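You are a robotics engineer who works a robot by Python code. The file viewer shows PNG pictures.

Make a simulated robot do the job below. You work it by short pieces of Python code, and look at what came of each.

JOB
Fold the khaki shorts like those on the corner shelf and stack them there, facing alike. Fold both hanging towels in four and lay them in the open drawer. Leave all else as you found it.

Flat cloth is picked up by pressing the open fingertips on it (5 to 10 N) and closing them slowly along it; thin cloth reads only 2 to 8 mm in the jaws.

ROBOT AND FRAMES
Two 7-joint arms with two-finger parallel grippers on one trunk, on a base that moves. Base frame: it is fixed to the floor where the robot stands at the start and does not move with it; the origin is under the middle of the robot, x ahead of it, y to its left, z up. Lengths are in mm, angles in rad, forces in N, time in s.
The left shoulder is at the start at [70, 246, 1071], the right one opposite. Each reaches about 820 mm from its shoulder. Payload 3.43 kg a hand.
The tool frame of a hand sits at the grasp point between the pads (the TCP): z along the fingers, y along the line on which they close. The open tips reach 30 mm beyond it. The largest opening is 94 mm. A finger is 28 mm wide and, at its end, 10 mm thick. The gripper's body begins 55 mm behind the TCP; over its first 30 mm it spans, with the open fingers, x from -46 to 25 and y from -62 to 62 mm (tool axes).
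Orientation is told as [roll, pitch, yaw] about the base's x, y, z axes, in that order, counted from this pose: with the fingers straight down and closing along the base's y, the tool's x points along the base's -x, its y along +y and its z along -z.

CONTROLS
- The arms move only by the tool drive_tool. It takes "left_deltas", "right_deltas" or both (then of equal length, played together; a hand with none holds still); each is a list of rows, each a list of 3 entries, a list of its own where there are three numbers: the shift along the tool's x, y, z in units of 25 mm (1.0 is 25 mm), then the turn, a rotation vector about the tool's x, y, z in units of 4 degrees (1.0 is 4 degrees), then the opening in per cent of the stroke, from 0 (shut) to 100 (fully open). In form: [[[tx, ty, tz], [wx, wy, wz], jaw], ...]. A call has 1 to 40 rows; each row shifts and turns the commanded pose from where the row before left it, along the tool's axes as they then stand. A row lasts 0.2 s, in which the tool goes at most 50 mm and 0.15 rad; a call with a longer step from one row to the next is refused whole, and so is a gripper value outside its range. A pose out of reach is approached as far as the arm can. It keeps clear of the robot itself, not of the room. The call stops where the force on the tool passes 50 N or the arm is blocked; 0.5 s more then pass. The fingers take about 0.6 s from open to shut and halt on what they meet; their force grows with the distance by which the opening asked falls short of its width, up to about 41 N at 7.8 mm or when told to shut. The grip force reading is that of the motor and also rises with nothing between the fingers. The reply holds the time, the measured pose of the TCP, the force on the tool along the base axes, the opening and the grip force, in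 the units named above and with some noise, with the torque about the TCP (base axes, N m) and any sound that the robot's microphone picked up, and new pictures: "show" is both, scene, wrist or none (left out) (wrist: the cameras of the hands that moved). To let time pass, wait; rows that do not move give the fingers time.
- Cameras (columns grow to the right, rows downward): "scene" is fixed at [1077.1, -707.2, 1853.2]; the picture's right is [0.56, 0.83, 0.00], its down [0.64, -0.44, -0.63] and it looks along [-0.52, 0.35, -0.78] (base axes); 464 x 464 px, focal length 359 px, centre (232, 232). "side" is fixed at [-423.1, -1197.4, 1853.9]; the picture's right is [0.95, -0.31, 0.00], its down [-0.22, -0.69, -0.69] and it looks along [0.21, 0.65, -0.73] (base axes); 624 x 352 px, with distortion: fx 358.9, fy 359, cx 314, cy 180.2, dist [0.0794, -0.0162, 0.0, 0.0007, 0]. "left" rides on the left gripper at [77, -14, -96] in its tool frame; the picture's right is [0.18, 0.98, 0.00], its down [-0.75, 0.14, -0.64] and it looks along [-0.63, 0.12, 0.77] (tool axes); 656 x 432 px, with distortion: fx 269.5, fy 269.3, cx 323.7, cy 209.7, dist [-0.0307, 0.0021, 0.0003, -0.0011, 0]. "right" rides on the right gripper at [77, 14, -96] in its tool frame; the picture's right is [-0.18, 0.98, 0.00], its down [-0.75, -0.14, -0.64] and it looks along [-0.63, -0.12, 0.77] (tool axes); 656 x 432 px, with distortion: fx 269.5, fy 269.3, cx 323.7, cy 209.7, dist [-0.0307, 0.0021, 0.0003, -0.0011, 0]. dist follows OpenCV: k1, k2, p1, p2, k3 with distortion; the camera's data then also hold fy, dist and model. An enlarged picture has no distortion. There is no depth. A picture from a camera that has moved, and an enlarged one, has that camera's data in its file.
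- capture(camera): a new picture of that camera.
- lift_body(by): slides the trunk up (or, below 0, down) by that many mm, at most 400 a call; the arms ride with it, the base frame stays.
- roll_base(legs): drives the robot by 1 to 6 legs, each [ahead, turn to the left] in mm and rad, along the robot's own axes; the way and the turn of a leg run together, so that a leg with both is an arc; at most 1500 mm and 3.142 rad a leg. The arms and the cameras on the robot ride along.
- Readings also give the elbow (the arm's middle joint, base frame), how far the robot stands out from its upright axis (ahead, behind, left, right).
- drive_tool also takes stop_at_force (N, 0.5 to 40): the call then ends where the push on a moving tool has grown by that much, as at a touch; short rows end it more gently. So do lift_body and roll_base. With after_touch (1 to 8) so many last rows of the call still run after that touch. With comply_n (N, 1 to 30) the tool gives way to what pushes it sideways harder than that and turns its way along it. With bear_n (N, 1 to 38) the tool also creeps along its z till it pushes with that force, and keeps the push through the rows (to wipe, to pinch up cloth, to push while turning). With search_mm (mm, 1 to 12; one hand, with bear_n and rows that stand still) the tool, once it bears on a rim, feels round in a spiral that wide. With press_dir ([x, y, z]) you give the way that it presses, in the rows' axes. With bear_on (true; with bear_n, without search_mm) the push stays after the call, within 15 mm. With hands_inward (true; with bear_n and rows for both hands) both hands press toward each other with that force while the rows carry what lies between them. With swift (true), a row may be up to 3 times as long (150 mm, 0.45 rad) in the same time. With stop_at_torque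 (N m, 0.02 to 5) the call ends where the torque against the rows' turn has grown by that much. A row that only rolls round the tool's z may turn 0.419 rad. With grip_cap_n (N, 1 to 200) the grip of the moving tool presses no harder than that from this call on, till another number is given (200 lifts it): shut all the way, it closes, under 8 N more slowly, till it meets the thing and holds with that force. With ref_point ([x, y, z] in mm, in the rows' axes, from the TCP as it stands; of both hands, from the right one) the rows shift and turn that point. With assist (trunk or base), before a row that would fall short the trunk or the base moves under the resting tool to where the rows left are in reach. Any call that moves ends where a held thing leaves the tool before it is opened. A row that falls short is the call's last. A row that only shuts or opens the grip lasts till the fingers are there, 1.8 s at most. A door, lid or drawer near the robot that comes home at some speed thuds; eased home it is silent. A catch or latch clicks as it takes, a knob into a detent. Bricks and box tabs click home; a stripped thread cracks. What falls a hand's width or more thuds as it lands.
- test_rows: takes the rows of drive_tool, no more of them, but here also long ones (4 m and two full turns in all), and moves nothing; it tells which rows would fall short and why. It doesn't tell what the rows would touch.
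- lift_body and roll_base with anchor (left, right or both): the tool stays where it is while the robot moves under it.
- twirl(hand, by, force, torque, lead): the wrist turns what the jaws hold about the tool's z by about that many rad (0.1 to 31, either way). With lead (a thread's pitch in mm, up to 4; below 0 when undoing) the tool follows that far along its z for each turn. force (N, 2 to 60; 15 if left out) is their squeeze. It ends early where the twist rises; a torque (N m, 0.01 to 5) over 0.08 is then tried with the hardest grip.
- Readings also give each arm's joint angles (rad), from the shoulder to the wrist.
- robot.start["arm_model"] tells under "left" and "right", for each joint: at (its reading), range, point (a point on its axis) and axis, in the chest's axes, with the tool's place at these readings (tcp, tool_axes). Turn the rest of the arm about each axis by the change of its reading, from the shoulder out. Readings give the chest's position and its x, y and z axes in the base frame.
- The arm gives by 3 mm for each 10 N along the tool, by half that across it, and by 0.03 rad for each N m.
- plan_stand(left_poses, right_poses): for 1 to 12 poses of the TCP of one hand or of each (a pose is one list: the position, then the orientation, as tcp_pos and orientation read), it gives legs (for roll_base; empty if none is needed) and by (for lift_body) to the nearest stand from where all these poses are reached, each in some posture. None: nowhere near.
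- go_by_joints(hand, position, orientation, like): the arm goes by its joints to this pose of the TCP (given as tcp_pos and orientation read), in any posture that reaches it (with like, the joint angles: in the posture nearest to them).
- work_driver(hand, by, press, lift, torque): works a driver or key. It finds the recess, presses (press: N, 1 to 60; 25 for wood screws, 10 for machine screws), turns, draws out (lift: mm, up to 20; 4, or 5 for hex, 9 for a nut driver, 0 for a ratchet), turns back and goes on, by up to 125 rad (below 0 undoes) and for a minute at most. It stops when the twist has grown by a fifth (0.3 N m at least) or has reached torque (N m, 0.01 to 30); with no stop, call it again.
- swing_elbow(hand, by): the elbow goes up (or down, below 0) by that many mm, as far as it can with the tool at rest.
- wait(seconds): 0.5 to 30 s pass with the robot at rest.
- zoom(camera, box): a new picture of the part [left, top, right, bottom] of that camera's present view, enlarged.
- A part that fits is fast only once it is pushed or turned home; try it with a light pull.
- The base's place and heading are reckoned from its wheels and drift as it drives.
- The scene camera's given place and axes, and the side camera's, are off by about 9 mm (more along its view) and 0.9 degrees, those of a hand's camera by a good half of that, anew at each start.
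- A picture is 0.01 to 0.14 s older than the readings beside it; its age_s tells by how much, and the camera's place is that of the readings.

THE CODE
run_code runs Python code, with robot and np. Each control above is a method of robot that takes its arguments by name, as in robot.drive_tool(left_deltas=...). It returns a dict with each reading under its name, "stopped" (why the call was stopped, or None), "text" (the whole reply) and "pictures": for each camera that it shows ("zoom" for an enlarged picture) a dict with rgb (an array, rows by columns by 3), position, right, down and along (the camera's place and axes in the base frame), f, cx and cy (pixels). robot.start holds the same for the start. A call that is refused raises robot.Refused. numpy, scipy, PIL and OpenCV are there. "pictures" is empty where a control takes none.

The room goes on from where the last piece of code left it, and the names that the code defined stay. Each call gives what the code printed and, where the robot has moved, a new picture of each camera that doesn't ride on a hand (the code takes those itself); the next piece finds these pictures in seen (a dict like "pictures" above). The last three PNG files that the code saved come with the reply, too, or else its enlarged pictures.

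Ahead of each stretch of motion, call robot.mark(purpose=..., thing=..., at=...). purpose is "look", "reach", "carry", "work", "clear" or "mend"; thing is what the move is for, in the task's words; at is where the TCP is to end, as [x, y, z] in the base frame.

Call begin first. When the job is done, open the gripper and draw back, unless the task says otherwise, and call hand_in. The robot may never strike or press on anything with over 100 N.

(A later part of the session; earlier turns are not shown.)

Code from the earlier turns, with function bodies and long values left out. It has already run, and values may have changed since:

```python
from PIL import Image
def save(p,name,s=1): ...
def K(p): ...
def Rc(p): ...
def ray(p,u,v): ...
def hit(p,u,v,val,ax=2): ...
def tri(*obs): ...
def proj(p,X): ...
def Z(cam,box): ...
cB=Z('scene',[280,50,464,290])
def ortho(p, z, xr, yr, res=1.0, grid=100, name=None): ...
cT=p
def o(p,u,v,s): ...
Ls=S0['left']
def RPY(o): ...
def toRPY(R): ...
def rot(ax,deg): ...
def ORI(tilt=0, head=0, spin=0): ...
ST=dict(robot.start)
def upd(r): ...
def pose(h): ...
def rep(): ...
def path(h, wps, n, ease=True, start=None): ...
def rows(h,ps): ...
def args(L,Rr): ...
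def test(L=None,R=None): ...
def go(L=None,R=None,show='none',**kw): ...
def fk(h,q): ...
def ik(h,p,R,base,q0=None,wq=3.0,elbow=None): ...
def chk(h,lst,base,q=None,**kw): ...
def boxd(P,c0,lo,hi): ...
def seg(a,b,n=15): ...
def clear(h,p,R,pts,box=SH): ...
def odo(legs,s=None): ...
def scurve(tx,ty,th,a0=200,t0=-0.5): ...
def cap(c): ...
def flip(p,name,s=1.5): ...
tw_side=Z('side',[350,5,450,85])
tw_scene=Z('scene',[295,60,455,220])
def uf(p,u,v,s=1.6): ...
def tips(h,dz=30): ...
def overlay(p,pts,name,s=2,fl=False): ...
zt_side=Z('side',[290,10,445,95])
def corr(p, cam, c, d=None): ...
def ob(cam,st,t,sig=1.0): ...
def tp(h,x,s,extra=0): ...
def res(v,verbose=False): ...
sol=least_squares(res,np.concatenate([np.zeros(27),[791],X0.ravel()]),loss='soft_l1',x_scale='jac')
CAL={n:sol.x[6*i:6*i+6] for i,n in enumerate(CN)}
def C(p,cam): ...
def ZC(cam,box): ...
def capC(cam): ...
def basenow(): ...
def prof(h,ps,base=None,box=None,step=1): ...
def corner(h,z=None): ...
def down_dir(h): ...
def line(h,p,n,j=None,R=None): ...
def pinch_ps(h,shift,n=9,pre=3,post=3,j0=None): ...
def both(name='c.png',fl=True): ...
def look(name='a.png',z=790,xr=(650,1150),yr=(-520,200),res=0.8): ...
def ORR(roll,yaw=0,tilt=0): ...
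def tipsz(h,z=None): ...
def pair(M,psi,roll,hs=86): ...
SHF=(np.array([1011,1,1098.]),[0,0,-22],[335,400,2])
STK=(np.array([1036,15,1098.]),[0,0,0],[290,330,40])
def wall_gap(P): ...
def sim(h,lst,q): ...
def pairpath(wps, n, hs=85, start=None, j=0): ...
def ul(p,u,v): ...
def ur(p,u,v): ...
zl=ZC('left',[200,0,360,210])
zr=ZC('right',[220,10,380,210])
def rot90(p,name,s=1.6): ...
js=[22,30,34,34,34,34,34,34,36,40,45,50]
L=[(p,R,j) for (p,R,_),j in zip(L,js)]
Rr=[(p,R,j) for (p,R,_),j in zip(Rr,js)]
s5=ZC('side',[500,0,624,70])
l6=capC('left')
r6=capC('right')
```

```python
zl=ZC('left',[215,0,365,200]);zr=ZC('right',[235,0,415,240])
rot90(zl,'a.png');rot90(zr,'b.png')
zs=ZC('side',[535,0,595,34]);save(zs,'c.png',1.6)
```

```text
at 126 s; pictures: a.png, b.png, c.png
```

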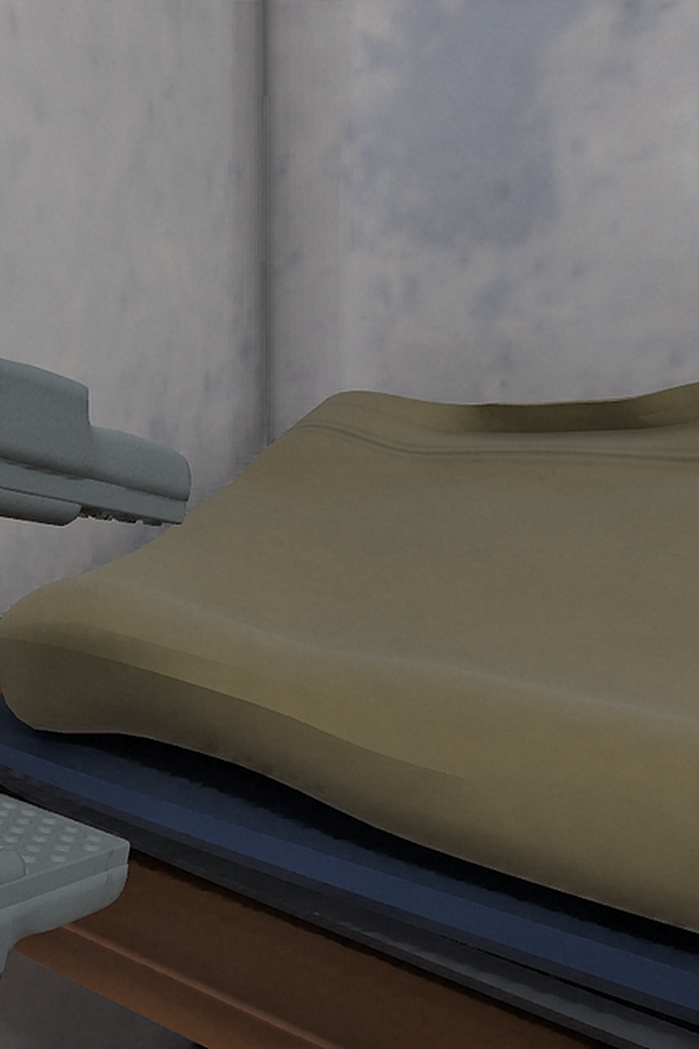

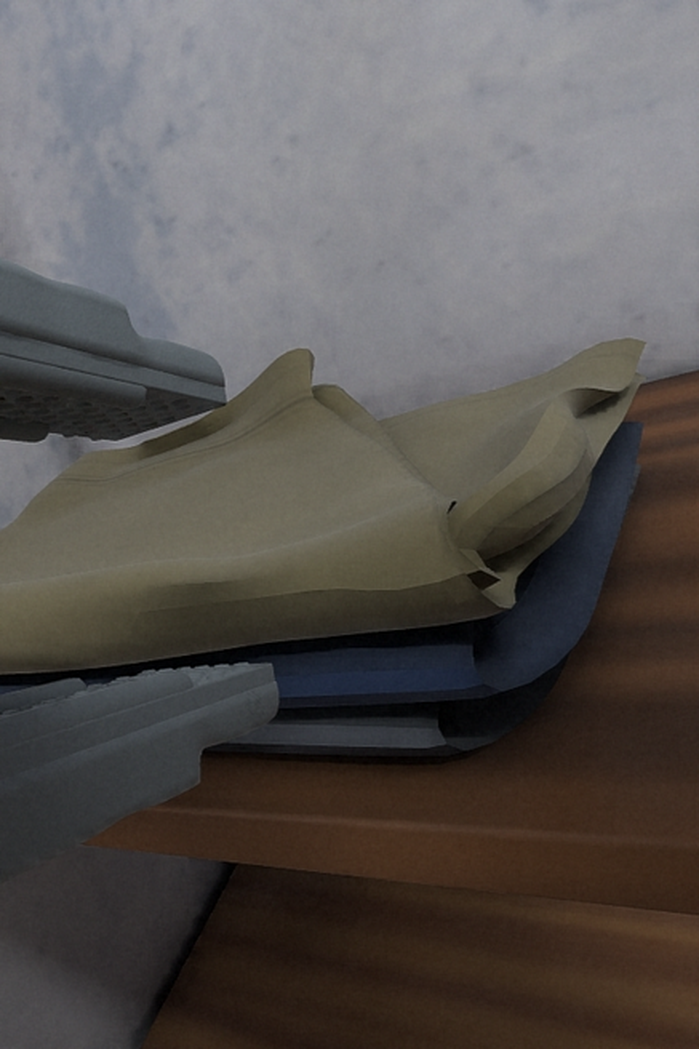

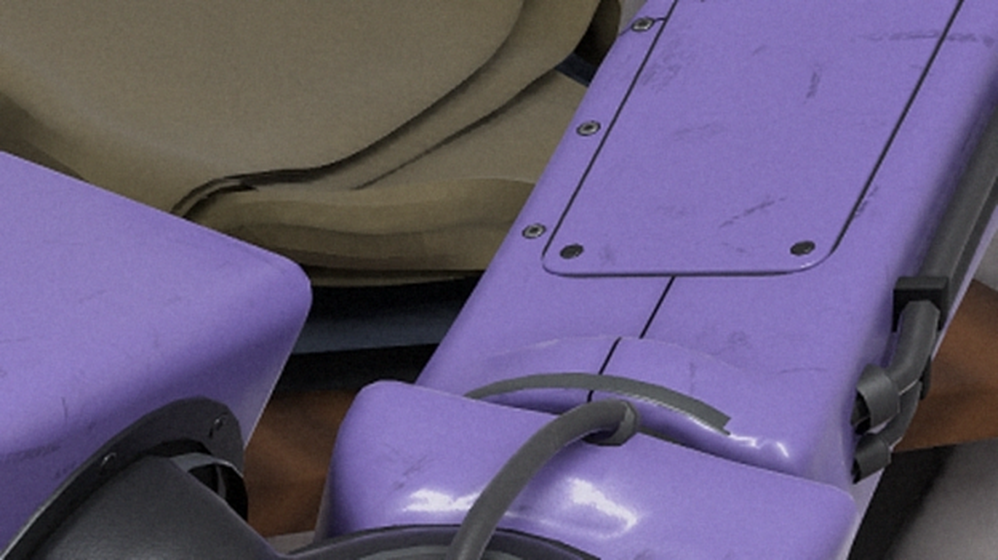

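```python
def u90(p,u,v,s=1.6):
    H,W=p['rgb'].shape[:2];return (p,v/s,H-1-u/s)
o1,d1=ray(*u90(zr,303,349));o2=np.array([1234.7,130,1183.4]);d2=np.array([1310,157.5,1181.5])-o2;d2/=np.linalg.norm(d2)
t=np.linalg.lstsq(np.stack([d1,-d2],1),o2-o1,rcond=None)[0];print(o1+d1*t[0],o2+d2*t[1])
print('edge curl mid',hit(*u90(zl,520,404),1305,0),'band seam',hit(*u90(zl,520,452),1265,0),'left waist',hit(*u90(zl,345,392),1305,0))
print('fold top',hit(*u90(zl,500,700),1060,0),'fold bottom',hit(*u90(zl,500,875),1052,0))
print('hem corners',hit(*u90(zr,645,342),1245,0),hit(*u90(zr,642,374),1245,0),hit(*u90(zr,641,423),1228,0))
```

```text
[1261.3  139.5 1182.9] [1261.2  139.7 1182.7]
edge curl mid [1305.   245.4 1150.4] band seam [1265.   238.6 1143.1] left waist [1305.   310.4 1155.5]
fold top [1060.   211.7 1156.8] fold bottom [1052.   207.5 1125.4]
hem corners [1245.     6.6 1141.7] [1245.    10.  1129.3] [1228.    14.7 1114.5]
at 126 s; pictures: none, as the robot has not moved
```

```python
robot.mark(purpose='work',thing='khaki shorts, smooth the waist corner',at=[1268,134,1165])
Rr=path('right',[(0.35,(1090,98,1215),ORR(-58,98),20),(0.68,(1195,120,1186),ORR(-50,108),0),(0.82,(1228,127,1175),ORR(-50,108),0),(1,(1268,134,1171),ORR(-50,108),0)],16)
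test(None,Rr);prof('right',Rr,step=5)
r=go(None,Rr);rep()
r=go(R=line('right',(1269,134,1150),7),stop_at_force=4);rep()
l6=capC('left');r6=capC('right');rot90(l6,'a.png',1.6);rot90(r6,'c.png',1.6)
```

```text
right_deltas max step 25.6 mm 3.0 deg
every row is in reach
   [ 977.   94. 1198.] err 0.0 [2.02, -0.13, 1.4, 1.68, -1.2, -2.44, 1.4] [ 921. -203. 1349.] [171.6 185.8  61.5 168.9]
   [1092.   98. 1215.] err 0.1 [1.9, 0.1, 1.48, 1.55, -1.64, -1.9, 0.66] [ 959. -259. 1322.] [129.2 117.2  31.2 166.8]
   [1204.  122. 1183.] err 0.1 [1.76, 0.04, 1.52, 1.09, -1.76, -1.42, 0.0] [ 964. -242. 1283.] [ 95.   81.8   5.  135.5]
   [1268.  134. 1171.] err 0.1 [1.7, -0.17, 1.53, 0.57, -1.77, -1.2, -0.34] [ 938. -185. 1265.] [78.9 70.1 -6.6 96.8]
left [ 980.2  263.8 1193.5] [-66.   -0.2  86.1] gap 46.9 gf 0.0 F [-0.2  0.4 -1.6] elb [641.0, 101.0, 1506.0] q [2.95, -0.21, -0.29, 2.34, -1.24, 0.98, 2.08]
right [1268.   133.4 1169.8] [-49.8   0.  107.7] gap 0.0 gf 31.6 F [1.3 0.2 1.4] elb [939.0, -186.0, 1257.0] q [1.65, -0.17, 1.66, 0.58, -1.88, -1.25, -0.34]
base [555.3, -130.0, 0.305] chest [555.7, -129.9, 1231.3] stopped None t 130.0
STOPPED: stopped in row 6 (right hand): the force on the tool changed by as much as was asked; the commanded pose now lies on the row's line, as far along as the tool got
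left [ 979.9  263.6 1193.6] [-66.   -0.2  86.1] gap 46.9 gf 0.0 F [ 0.  -0.2 -1.7] elb [641.0, 101.0, 1506.0] q [2.95, -0.21, -0.29, 2.34, -1.24, 0.98, 2.08]
right [1268.1  133.4 1162.3] [-50.   -0.1 107.7] gap 0.0 gf 31.8 F [ 0.4 -0.1  2.4] elb [941.0, -187.0, 1254.0] q [1.65, -0.16, 1.64, 0.59, -1.88, -1.23, -0.33]
base [555.3, -130.0, 0.305] chest [555.4, -130.1, 1231.2] stopped stopped in row 6 (right hand): the force on the tool changed by as much as was asked; the commanded pose now lies on the row's line, as far along as the tool got t 131.7
at 132 s; pictures: scene, side, a.png, c.png
```

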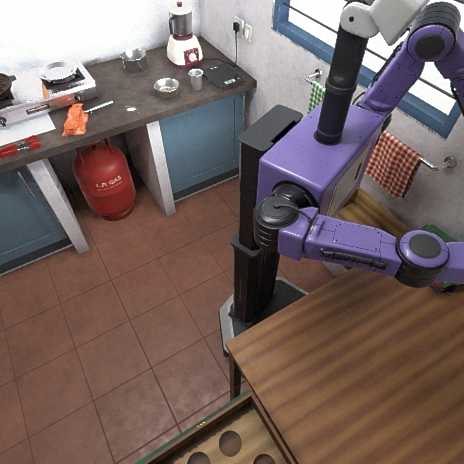

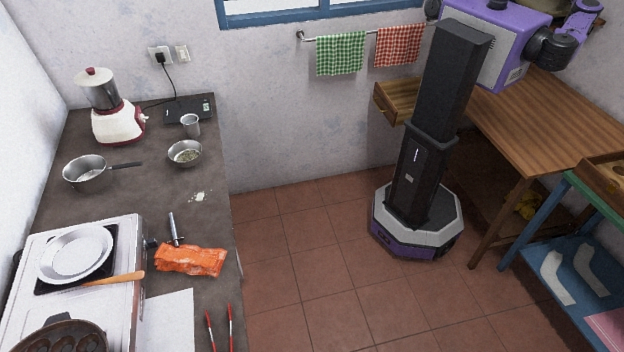

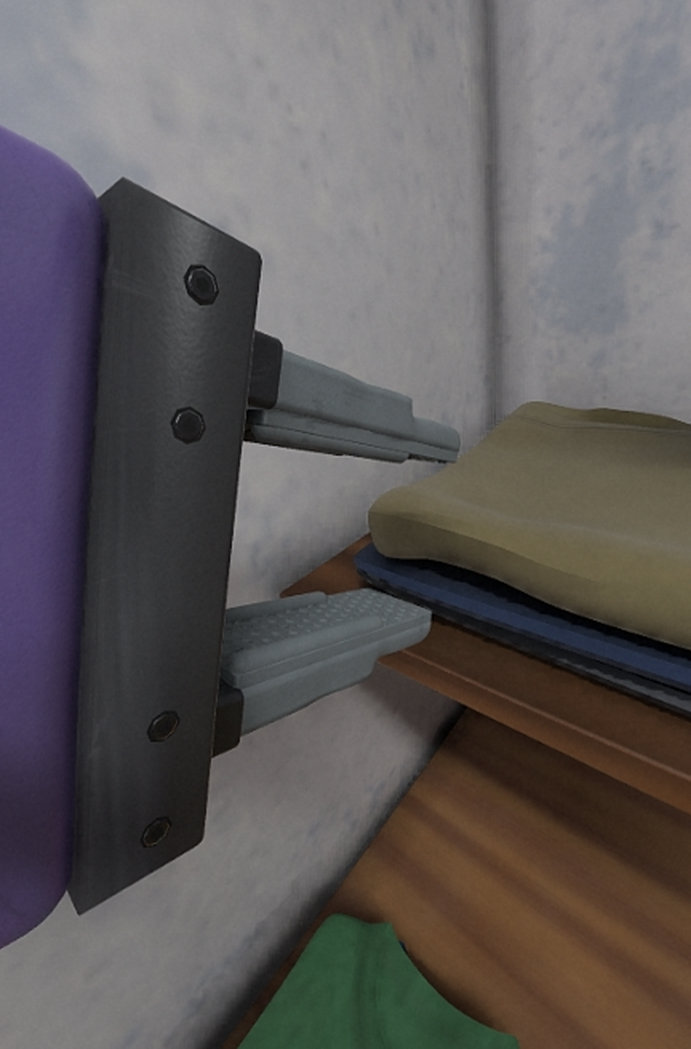

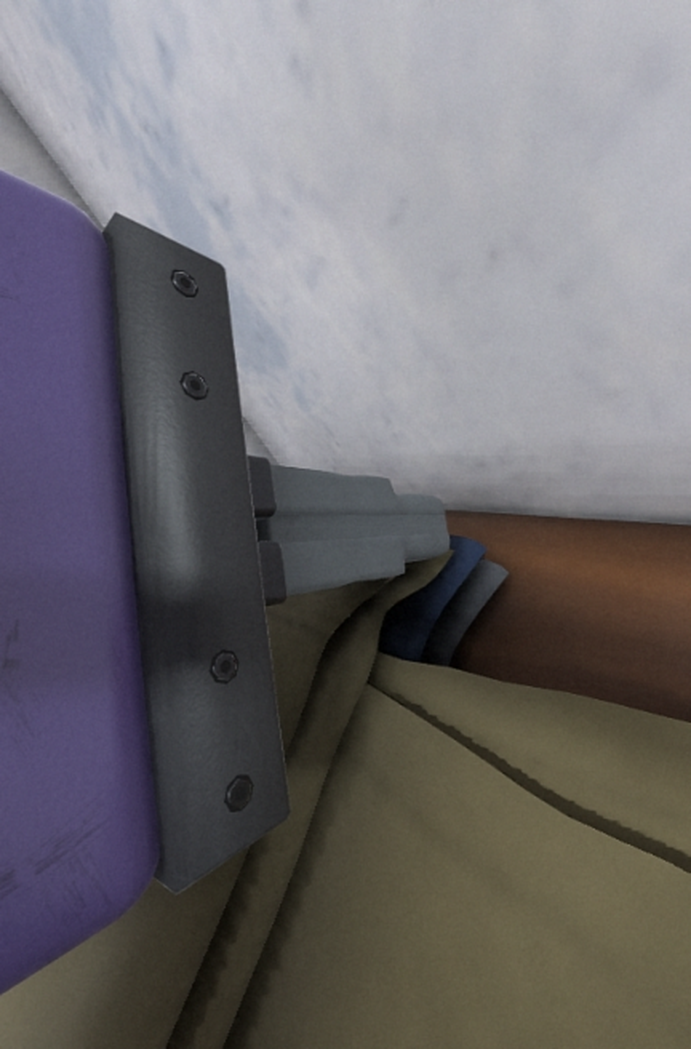

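```python
cTc=C(cT,'scene');twc=C(tw_scene,'scene');zsc=C(zt_side,'side');twS=C(tw_side,'side')
def wallhit(p,u,v,off):
    # plane parallel to the wall, off mm behind the rail's axis
    o_,d=ray(p,u,v);n=np.array([np.sin(np.radians(4.44)),np.cos(np.radians(4.44)),0]);c=np.array([660,338,0.])+n*off
    return o_+d*((c-o_)@n)/(d@n)
print('red TR',tri(o(twS,677,126,1.6),o(cTc,815,614,2.2)),'red TL',tri(o(zsc,596,136,1.7),o(twc,466,376,2.2)))
print('green TR',tri(o(zsc,520,147,1.7),o(twc,400,326,2.2)),'green TL',tri(o(zsc,175,186,1.7),o(cTc,122,138,2.2)))
print('red front BR',wallhit(*o(cTc,668,888,2.2),-9),'back BR',wallhit(*o(cTc,692,882,2.2),9),'red BL',wallhit(*o(zsc,577,396,1.7),-9))
print('green front BR',wallhit(*o(cTc,307,602,2.2),-9),'back BR',wallhit(*o(cTc,333,585,2.2),9),'green BL',wallhit(*o(zsc,184,452,1.7),-9))
zd=ZC('side',[368,75,420,135]);save(zd,'a.png',1.5)
cBc=C(cB,'scene');Lc=corr(Ls,'left',CAL['left'],sol.x[24:27])
print('drawer inner top FL',tri(o(cTc,408,815,2.2),o(Lc,785,67,1.5)),'inner bottom FL',tri(o(cTc,380,907,2.2),o(Lc,722,57,1.5)))
ortho(cBc,755,(380,800),(20,420),0.5,grid=20,name='b.png');
save(ZC('side',[305,20,435,90]),'c.png',1.7)
```

```text
red TR (array([ 660.1,  337.5, 1065.2]), [0.8, 0.8]) red TL (array([ 409.3,  357.7, 1064.5]), [0.8, 0.8])
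green TR (array([ 353. ,  363.4, 1064.1]), [0.6, 0.6]) green TL (array([ 101.8,  376.9, 1067.4]), [0.7, 0.7])
red front BR [660.  329.  867.8] back BR [664.1 346.7 865.5] red BL [415.2 348.  867.5]
green front BR [351.9 352.9 863.6] back BR [355.5 370.7 871.6] green BL [106.7 371.9 866.2]
drawer inner top FL (array([466.6, 368.1, 752.3]), [1.4, 1.4]) inner bottom FL (array([471.7, 368.1, 667. ]), [2.1, 2.1])
at 132 s; pictures: a.png, b.png, c.png
```

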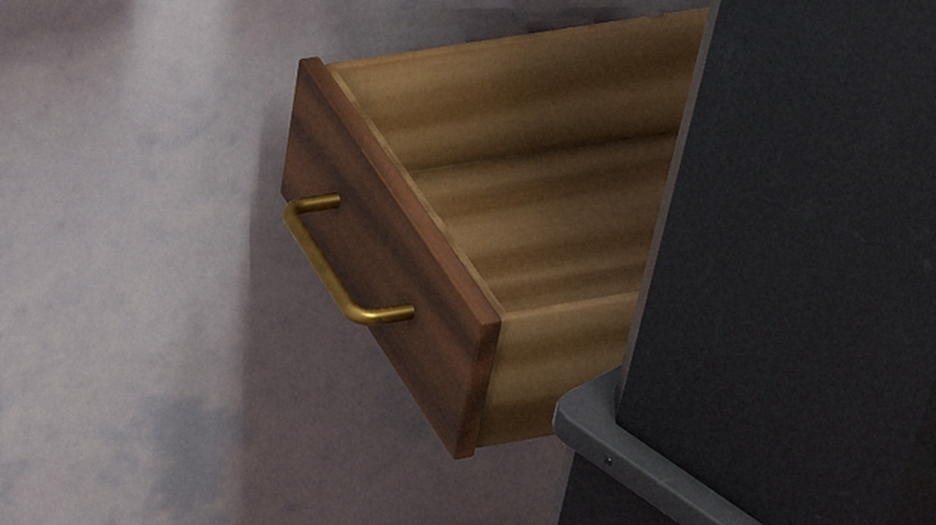

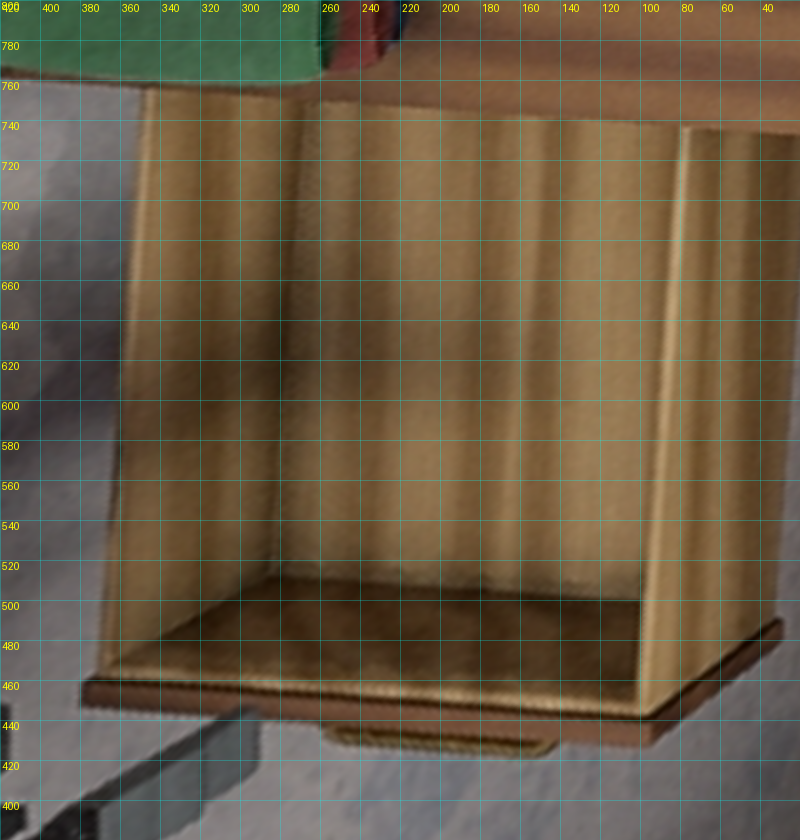

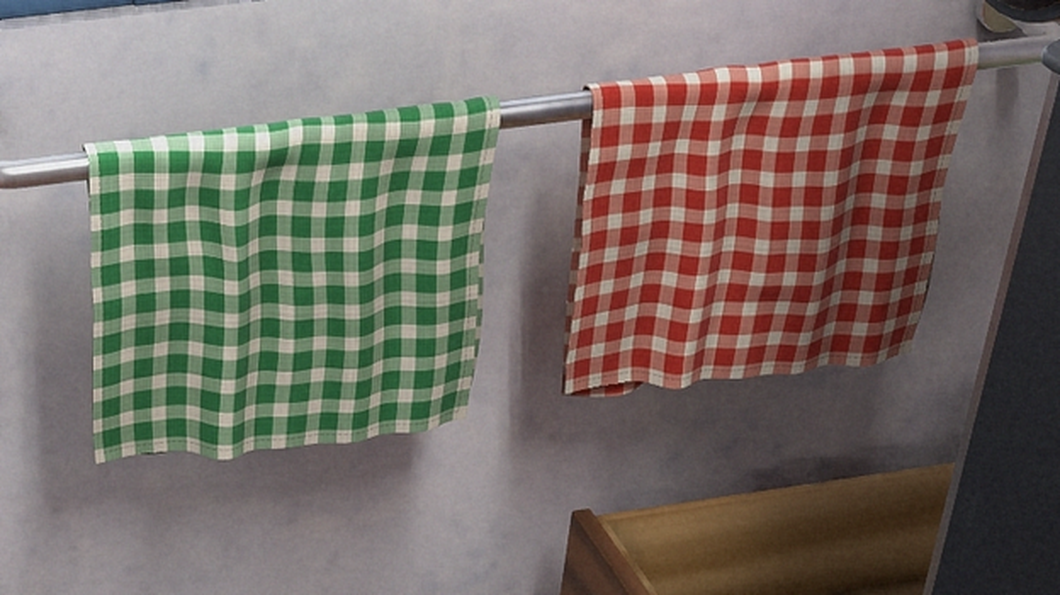

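```python
robot.mark(purpose='clear',thing='khaki shorts on the stack',at=[1120,40,1250])
Rr=path('right',[(0.3,(1258,128,1205),ORR(-50,106),20),(1,(1120,20,1255),ORR(-48,90),48)],10)
r=go(None,Rr)
robot.mark(purpose='reach',thing='red towel',at=[650,310,1140])
r=upd(robot.roll_base(legs=[[-180,0]]));rep()
l6=capC('left');r6=capC('right');rot90(l6,'a.png',1.4);rot90(r6,'b.png',1.4)
zs=ZC('side',[490,0,610,60]);save(zs,'c.png',1.6)
```

```text
left [ 815.6  208.3 1194.6] [-66.1  -0.3  85.8] gap 46.9 gf 0.1 F [ 0.1  1.  -1.9] elb [478.0, 48.0, 1506.0] q [2.95, -0.21, -0.29, 2.34, -1.24, 0.98, 2.08]
right [ 955.   -35.8 1256. ] [-48.1   0.2  89.9] gap 43.9 gf 0.0 F [ 0.9 -0.1  1.2] elb [807.0, -364.0, 1318.0] q [1.87, 0.28, 1.66, 1.57, -1.39, -2.15, 0.66]
base [392.4, -181.3, 0.301] chest [389.3, -183.5, 1231.6] stopped None t 136.3
at 136 s; pictures: scene, side, a.png, b.png, c.png
```

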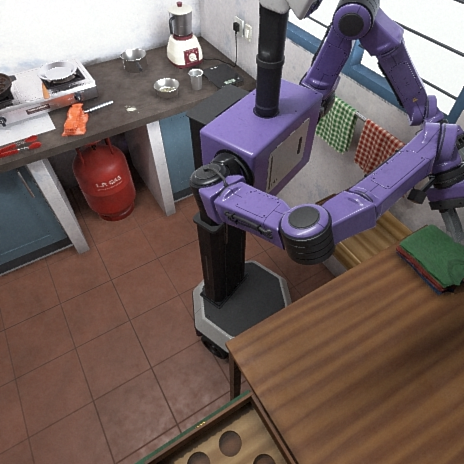

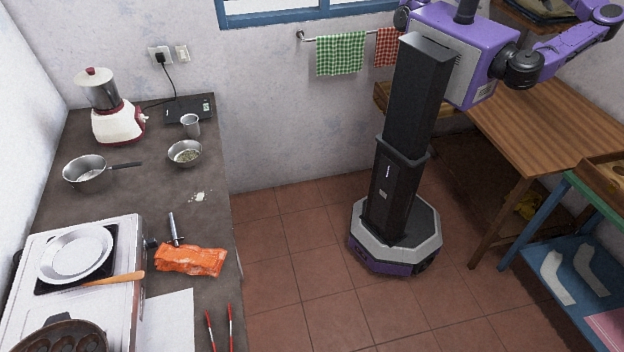

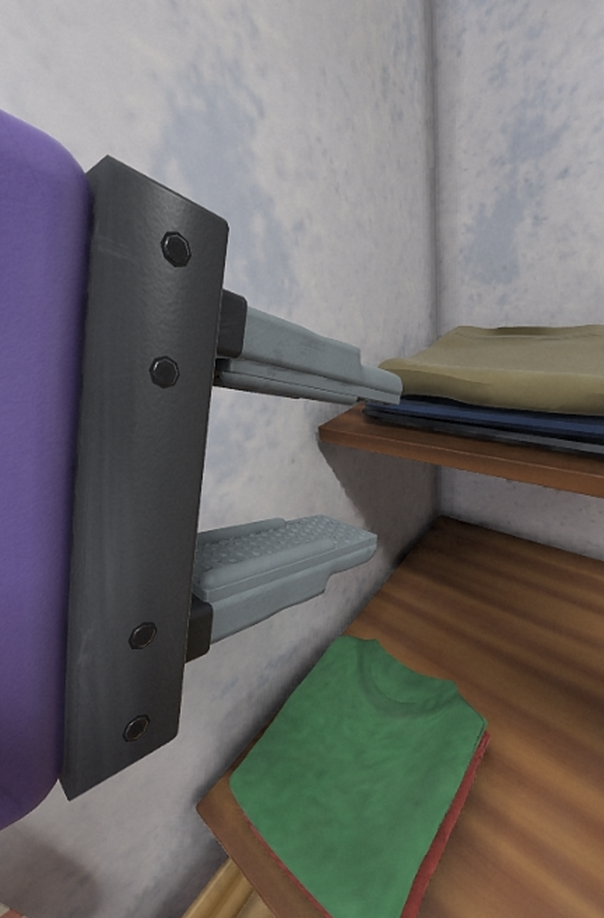

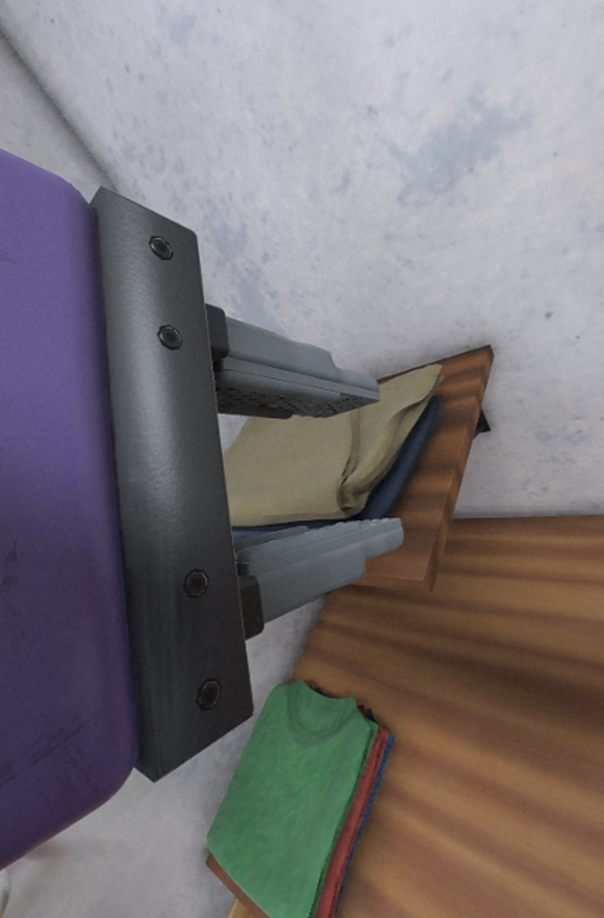

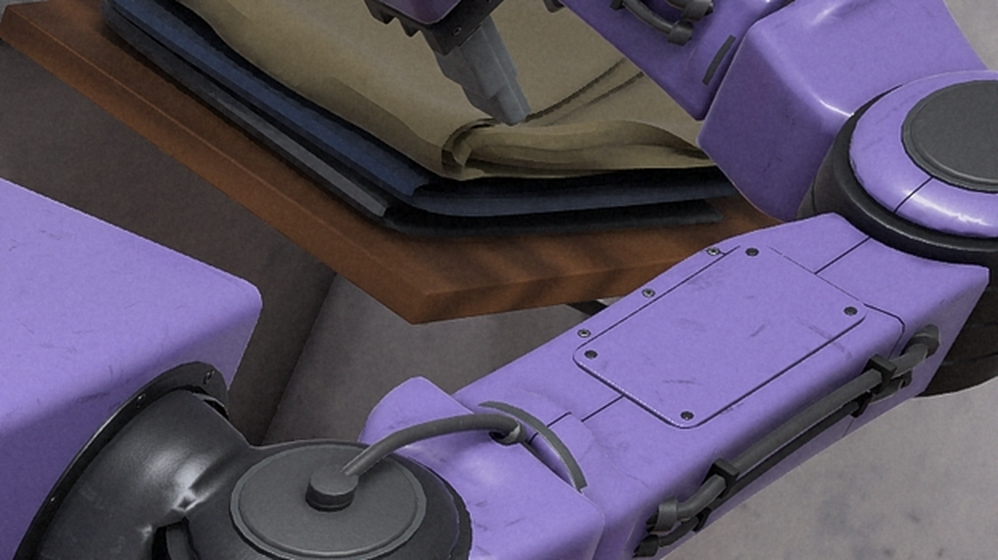

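```python
def before(p,R,turn):
    c=np.array(ST['chest position'],float);c[2]=0;B=rot('z',-np.degrees(turn));return B@(np.array(p,float)-c)+c,B@R
HD=85.56
turn=1.45-ST['robot x, y, heading'][2]
pl,Rl=before((438,312,1160),ORI(25,HD),turn);pr,Rr_=before((628,297,1160),ORI(25,HD),turn);print(pl,pr)
L=path('left',[(1,pl,Rl,48)],16);Rr=path('right',[(1,pr,Rr_,48)],16)
b0=basenow()
qL=sim('left',[((p,R),b0) for p,R,j in L[1::2]],ST['left_joint angles'])
qR=sim('right',[((p,R),b0) for p,R,j in Rr[1::2]],ST['right_joint angles'])
test(L,Rr);
```

```text
[ 861.3  -25.1 1160. ] [ 925.4 -204.6 1160. ]
l [ 819.  192. 1192.] err 0 [2.94, -0.37, -0.29, 2.33, -1.29, 1.04, 2.15] elb [ 491.    4. 1493.] [368. 351. 226. 501.] wall 133
l [ 825.  159. 1187.] err 15 [2.94, -0.37, -0.21, 2.27, -1.37, 0.93, 2.15] elb [ 492.    3. 1492.] [346. 329. 215. 494.] wall 149
l [ 832.  125. 1182.] err 28 [2.94, -0.37, -0.12, 2.2, -1.5, 0.77, 2.22] elb [ 493.    0. 1491.] [321. 304. 203. 486.] wall 173
l [ 838.   91. 1177.] err 22 [2.94, 0.12, 0.24, 2.18, -2.27, 0.06, 2.97] elb [ 458.  124. 1508.] [311. 294. 191. 517.] wall 224
l [ 845.   58. 1172.] err 31 [2.94, -0.17, 0.22, 2.07, -2.35, 0.3, 2.97] elb [ 482.   45. 1504.] [288. 271. 179. 491.] wall 253
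l [ 852.   24. 1167.] err 39 [2.94, -0.37, 0.21, 1.95, -2.49, 0.52, 2.97] elb [ 495.   -9. 1488.] [267. 250. 166. 472.] wall 283
l [ 858.   -9. 1162.] err 56 [2.94, -0.37, 0.26, 1.9, -2.7, 0.61, 2.97] elb [ 495.  -10. 1487.] [263. 246. 155. 472.] wall 304
l [ 861.  -25. 1160.] err 67 [2.94, -0.37, 0.29, 1.86, -2.82, 0.68, 2.97] elb [ 495.  -11. 1487.] [263. 246. 152. 473.] wall 316
r [ 953.  -48. 1249.] err 0 [1.87, 0.31, 1.65, 1.6, -1.34, -2.15, 0.76] elb [ 806. -375. 1319.] [285. 268. 148. 343.] wall 373
r [ 949.  -71. 1236.] err 0 [1.88, 0.39, 1.63, 1.67, -1.27, -2.14, 0.94] elb [ 807. -398. 1319.] [283. 266. 150. 357.] wall 395
r [ 944.  -96. 1222.] err 0 [1.88, 0.48, 1.62, 1.74, -1.21, -2.12, 1.11] elb [ 806. -424. 1316.] [283. 266. 155. 372.] wall 420
r [ 940. -120. 1208.] err 0 [1.88, 0.57, 1.61, 1.82, -1.18, -2.07, 1.26] elb [ 804. -451. 1311.] [285. 268. 163. 390.] wall 447
r [ 936. -145. 1194.] err 0 [1.86, 0.67, 1.61, 1.89, -1.15, -2.01, 1.39] elb [ 799. -479. 1303.] [290. 273. 174. 409.] wall 476
r [ 932. -169. 1180.] err 0 [1.84, 0.79, 1.62, 1.96, -1.15, -1.95, 1.5] elb [ 791. -509. 1293.] [298. 281. 185. 431.] wall 508
r [ 927. -193. 1167.] err 0 [1.81, 0.9, 1.62, 2.02, -1.15, -1.87, 1.59] elb [ 779. -539. 1281.] [310. 293. 200. 455.] wall 540
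r [ 925. -205. 1160.] err 0 [1.79, 0.96, 1.63, 2.06, -1.15, -1.82, 1.63] elb [ 771. -553. 1275.] [317. 300. 208. 468.] wall 557
left_deltas max step 17.4 mm 6.0 deg
right_deltas max step 14.2 mm 5.6 deg
left hand would fall short: row 3, 4, 5, 6, 7, 8, 9, 10, 11, 12, 13, 14, 15, 16 (row 3: the arm would meet the robot's body; short by 10.0 mm and 0.07 rad; the last pose is in reach with the trunk moved by -300.0 mm; with assist the robot looks for a place from which the rows are in reach)
at 136 s; pictures: scene, side
```

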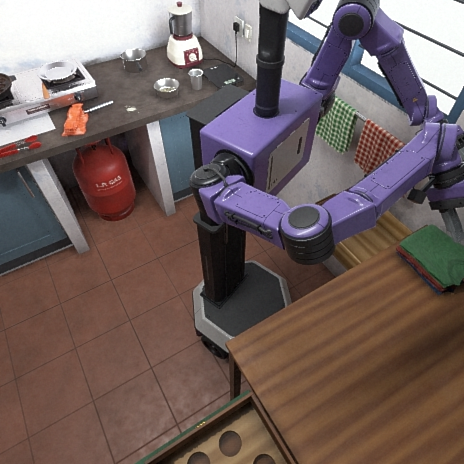

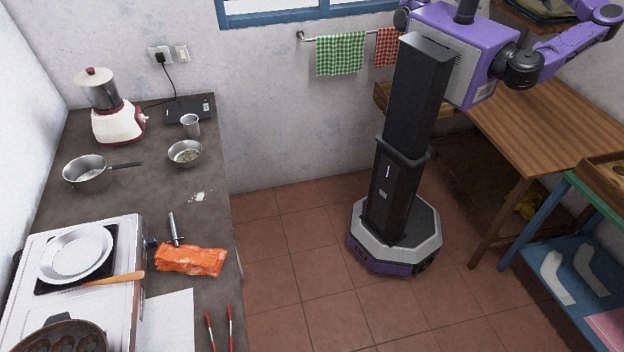

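```python
qT,e,pts=ik('left',pl,Rl,b0,[2.35,0.3,0.9,1.9,-0.8,-1.4,1.6]);print([round(float(a),2) for a in qT],e,pts[3])
def jpath(h,q0,q1,base,n=9):
    B=rot('z',np.degrees(base[2]));o_=np.array([base[0],base[1],base[3]])
    for s in np.linspace(0,1,n):
        q=np.array(q0)*(1-s)+np.array(q1)*s;a,b,pts=fk(h,q);p=B@a+o_;R=B@b;pts=pts@B.T+o_
        print('%.2f'%s,p.round(),'z',R[:,2].round(1),'elb',pts[3].round(),'wr',pts[5].round(),np.minimum(clear(h,p,R,pts,SHF),clear(h,p,R,pts,STK)).round(),'wall',round(wall_gap(np.vstack([pts[3:6],p]))-65))
jpath('left',ST['left_joint angles'],qT,b0)
```

```text
[2.42, 0.24, 1.0, 1.81, -0.89, -1.26, 1.75] 0.011378891914242253 [ 561.5  174.5 1437.7]
0.00 [ 816.  208. 1193.] z [ 0.9 -0.1 -0.4] elb [ 477.   47. 1506.] wr [ 643.  220. 1271.] [372. 355. 230. 518.] wall 120
0.12 [ 835.  172. 1145.] z [ 0.8 -0.1 -0.6] elb [ 492.   64. 1502.] wr [ 679.  189. 1253.] [329. 312. 191. 494.] wall 150
0.25 [ 847.  135. 1108.] z [ 0.7 -0.1 -0.7] elb [ 505.   80. 1496.] wr [ 710.  151. 1239.] [293. 276. 164. 472.] wall 185
0.38 [ 854.   96. 1085.] z [ 0.6 -0.1 -0.8] elb [ 518.   96. 1488.] wr [ 735.  110. 1232.] [265. 248. 145. 454.] wall 225
0.50 [ 858.   60. 1075.] z [ 0.6 -0.  -0.8] elb [ 530.  112. 1480.] wr [ 753.   67. 1233.] [246. 229. 134. 440.] wall 238
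0.62 [ 860.   27. 1079.] z [ 0.5 -0.  -0.9] elb [ 540.  128. 1471.] wr [ 767.   27. 1245.] [237. 220. 126. 430.] wall 222
0.75 [ 861.    0. 1095.] z [ 0.4  0.  -0.9] elb [ 549.  143. 1460.] wr [ 776.   -8. 1265.] [239. 222. 125. 423.] wall 205
0.88 [ 861.  -18. 1123.] z [ 0.4  0.1 -0.9] elb [ 556.  159. 1449.] wr [ 782.  -35. 1295.] [255. 238. 134. 419.] wall 189
1.00 [ 861.  -25. 1160.] z [ 0.4  0.1 -0.9] elb [ 562.  174. 1438.] wr [ 786.  -52. 1332.] [276. 259. 152. 418.] wall 173
at 136 s; pictures: none, as the robot has not moved
```

```python
robot.mark(purpose='reach',thing='red towel',at=[628,297,1160])
r=go(None,Rr)
try:
    r=upd(robot.go_by_joints(hand='left',position=pl.tolist(),orientation=toRPY(Rl).tolist(),like=[float(a) for a in qT]));print(r['text'][:300])
    ok=True
except robot.Refused as e:
    print('refused',e);ok=False
rep()
if ok and np.linalg.norm(pose('left')[0]-pl)<10:
    r=upd(robot.roll_base(legs=[[0,float(turn)]]));rep()
    l7,r7=both('a.png')
    c7=ZC('scene',[295,60,455,220]);save(c7,'b.png',2)
    s7=ZC('side',[305,10,455,95]);save(s7,'c.png',1.7)
```

```text
clock: 143.1
left_tcp_pos: [861.5, -24.8, 1159.5]
left_orientation: [0.0, -0.436, 0.344]
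left_force: [0.9, 0.6, -0.8]
left_torque: [-0.02, 0.05, 0.03]
left_finger_gap: 46.9
left_grip_force: 0.1
left_joint angles: [2.442, 0.234, 0.986, 1.819, -0.883, -1.243, 1.745]
left_elbow: [561.0, 173.0, 1440.0]

left [ 861.5  -24.8 1159.5] [  0.  -25.   19.7] gap 46.9 gf 0.1 F [ 0.9  0.6 -0.8] elb [561.0, 173.0, 1440.0] q [2.44, 0.23, 0.99, 1.82, -0.88, -1.24, 1.75]
right [ 928.1 -204.5 1159.4] [  0.  -24.8  19.7] gap 43.9 gf 0.1 F [ 0.  -0.3 -0.2] elb [774.0, -552.0, 1275.0] q [1.79, 0.96, 1.63, 2.05, -1.15, -1.83, 1.63]
base [392.5, -181.3, 0.301] chest [391.6, -183.2, 1231.2] stopped None t 143.1
left [ 439.4  310.5 1159.5] [  0.  -24.9  85.6] gap 46.9 gf 0.0 F [-0.1  0.6 -0.5] elb [136.0, 117.0, 1441.0] q [2.44, 0.23, 0.98, 1.82, -0.88, -1.24, 1.74]
right [ 630.1  297.3 1158.7] [ -0.1 -24.6  85.6] gap 43.9 gf 0.1 F [ 0.4 -0.2 -0.5] elb [884.0, 15.0, 1276.0] q [1.8, 0.96, 1.62, 2.05, -1.15, -1.83, 1.63]
base [386.3, -179.3, 1.453] chest [392.0, -183.2, 1231.2] stopped None t 146.6
at 147 s; pictures: scene, side, a.png, b.png, c.png
```

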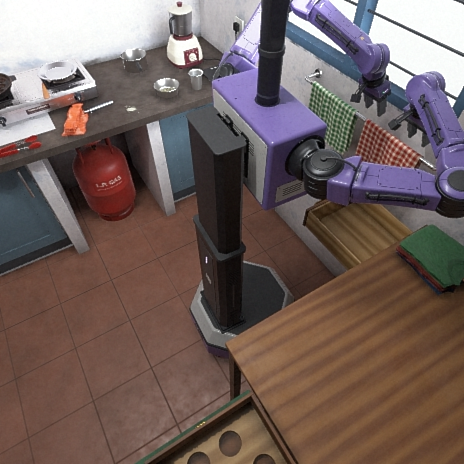

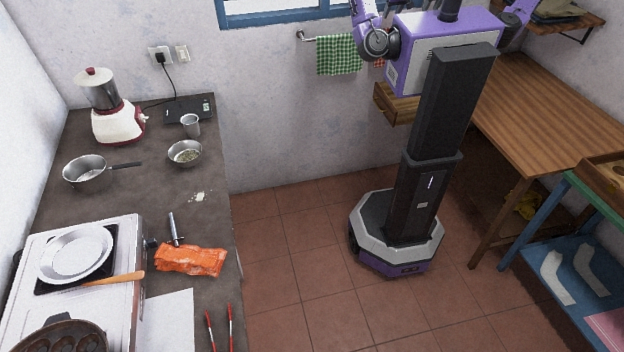

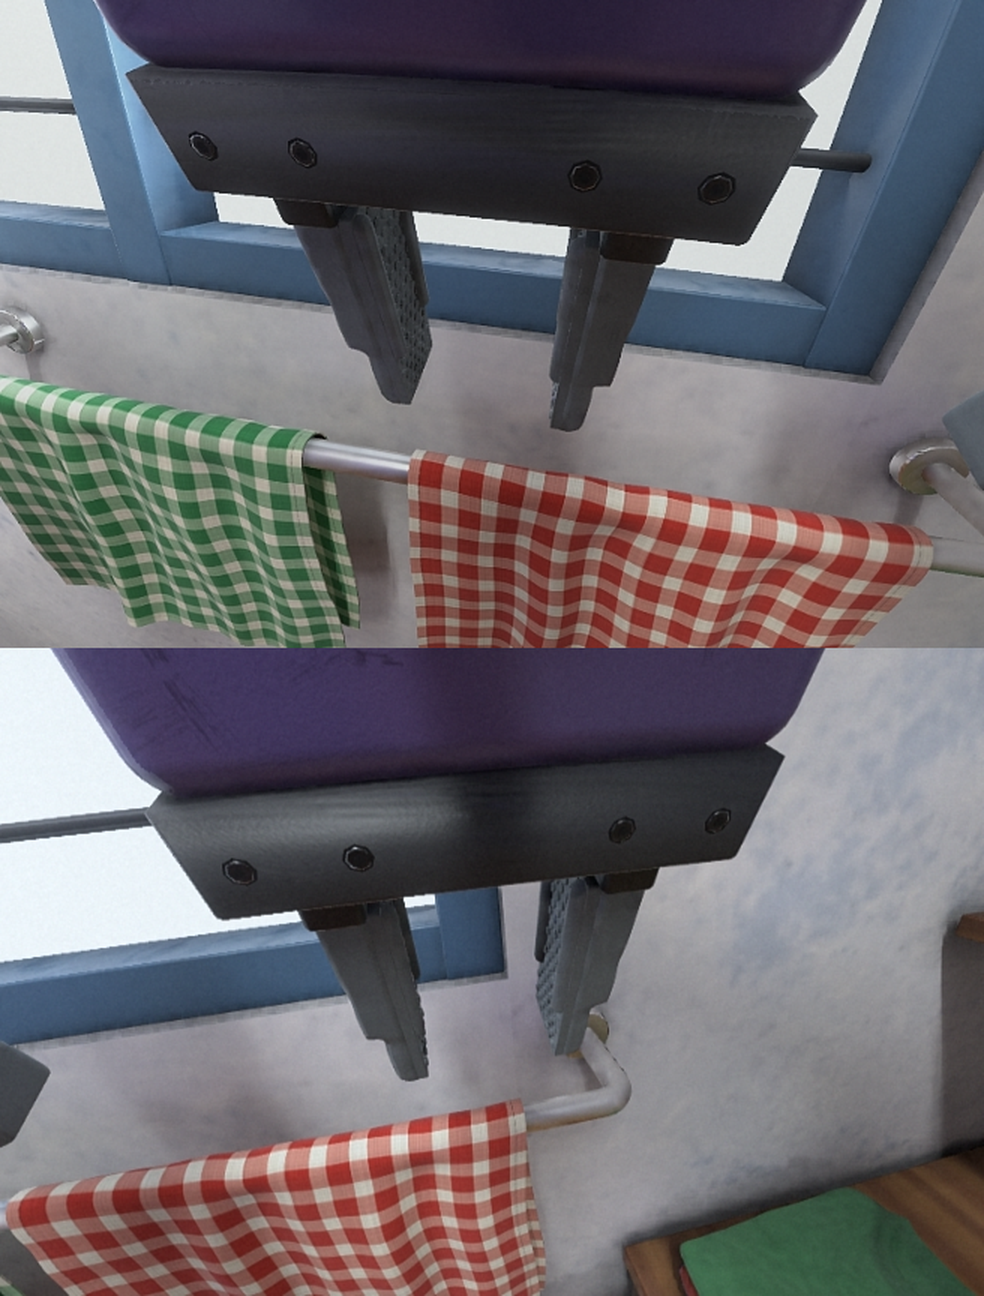

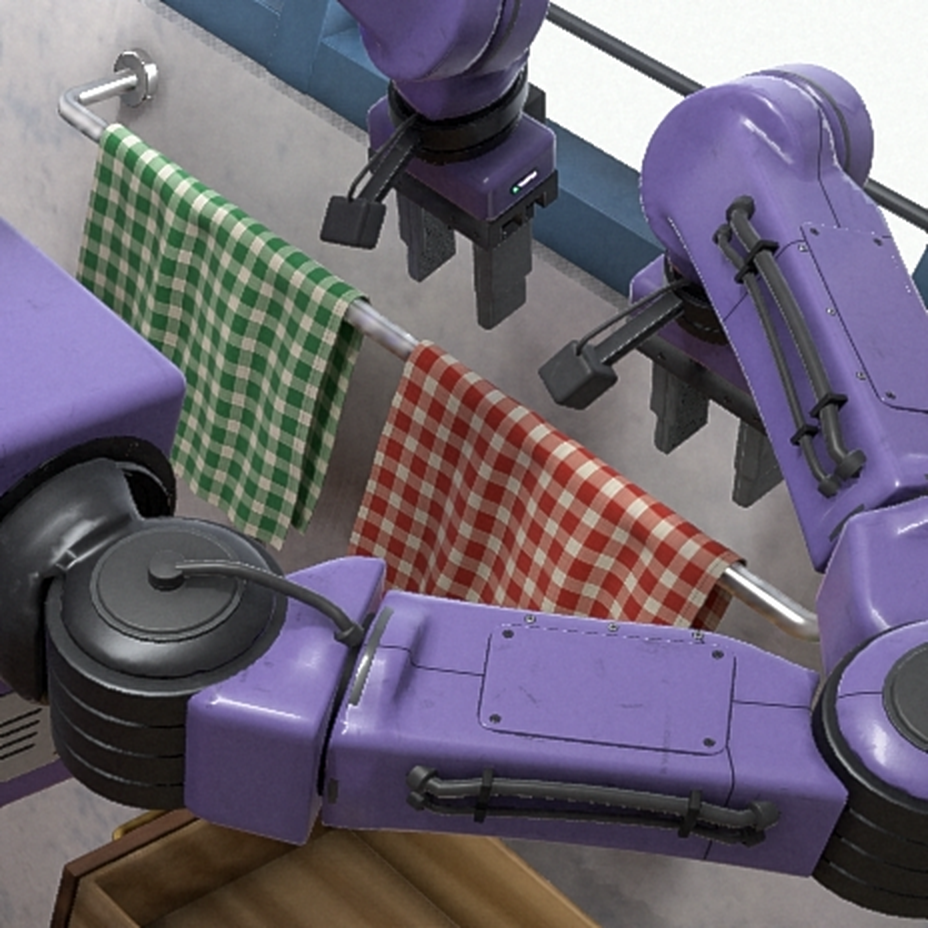

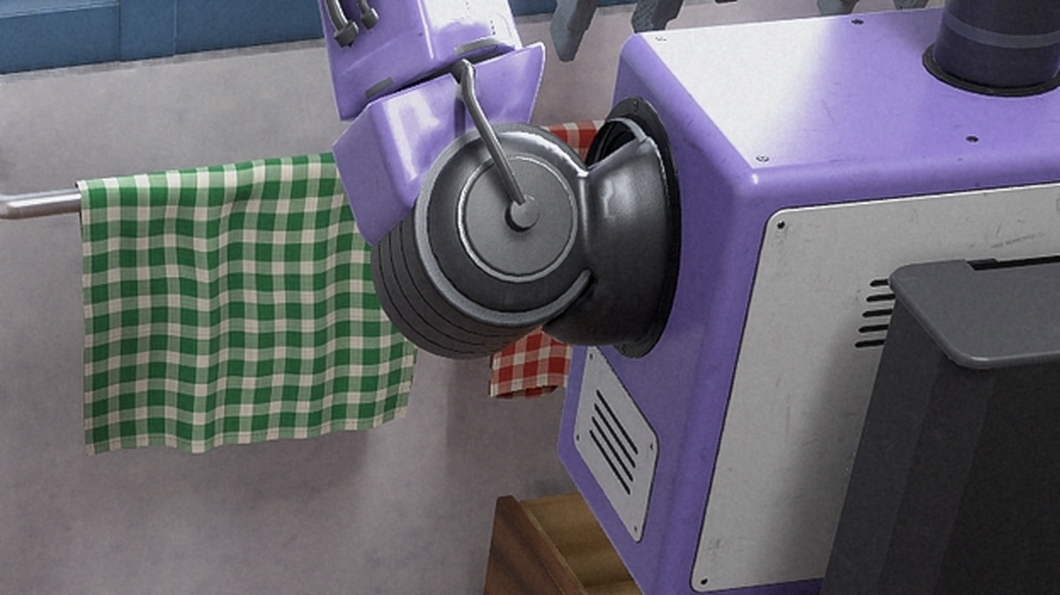

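```python
eL=tri(ul(l7,416,451),ur(r7,16,1191));eR=tri(ul(l7,924,528),ur(r7,519,1099));print(eL,eR)
print('front pts',tri(ul(l7,409,472),ur(r7,6,1214)),tri(ul(l7,934,556),ur(r7,526,1122)))
print('green TR',hit(*ul(l7,316,432),1064))
overlay(c7,tips('left')+tips('right'),'a.png',2)
zl=ZC('left',[290,80,480,200]);flip(zl,'b.png',1.6)
```

```text
(array([ 400.7,  364.8, 1059.6]), [0.4, 0.4]) (array([ 650.7,  348.7, 1062.2]), [0.4, 0.4])
front pts (array([ 399.6,  355.7, 1054.2]), [1.0, 1.0]) (array([ 651.1,  338.9, 1055. ]), [0.6, 0.6])
green TR [ 346.  364. 1064.]
at 147 s; pictures: a.png, b.png
```

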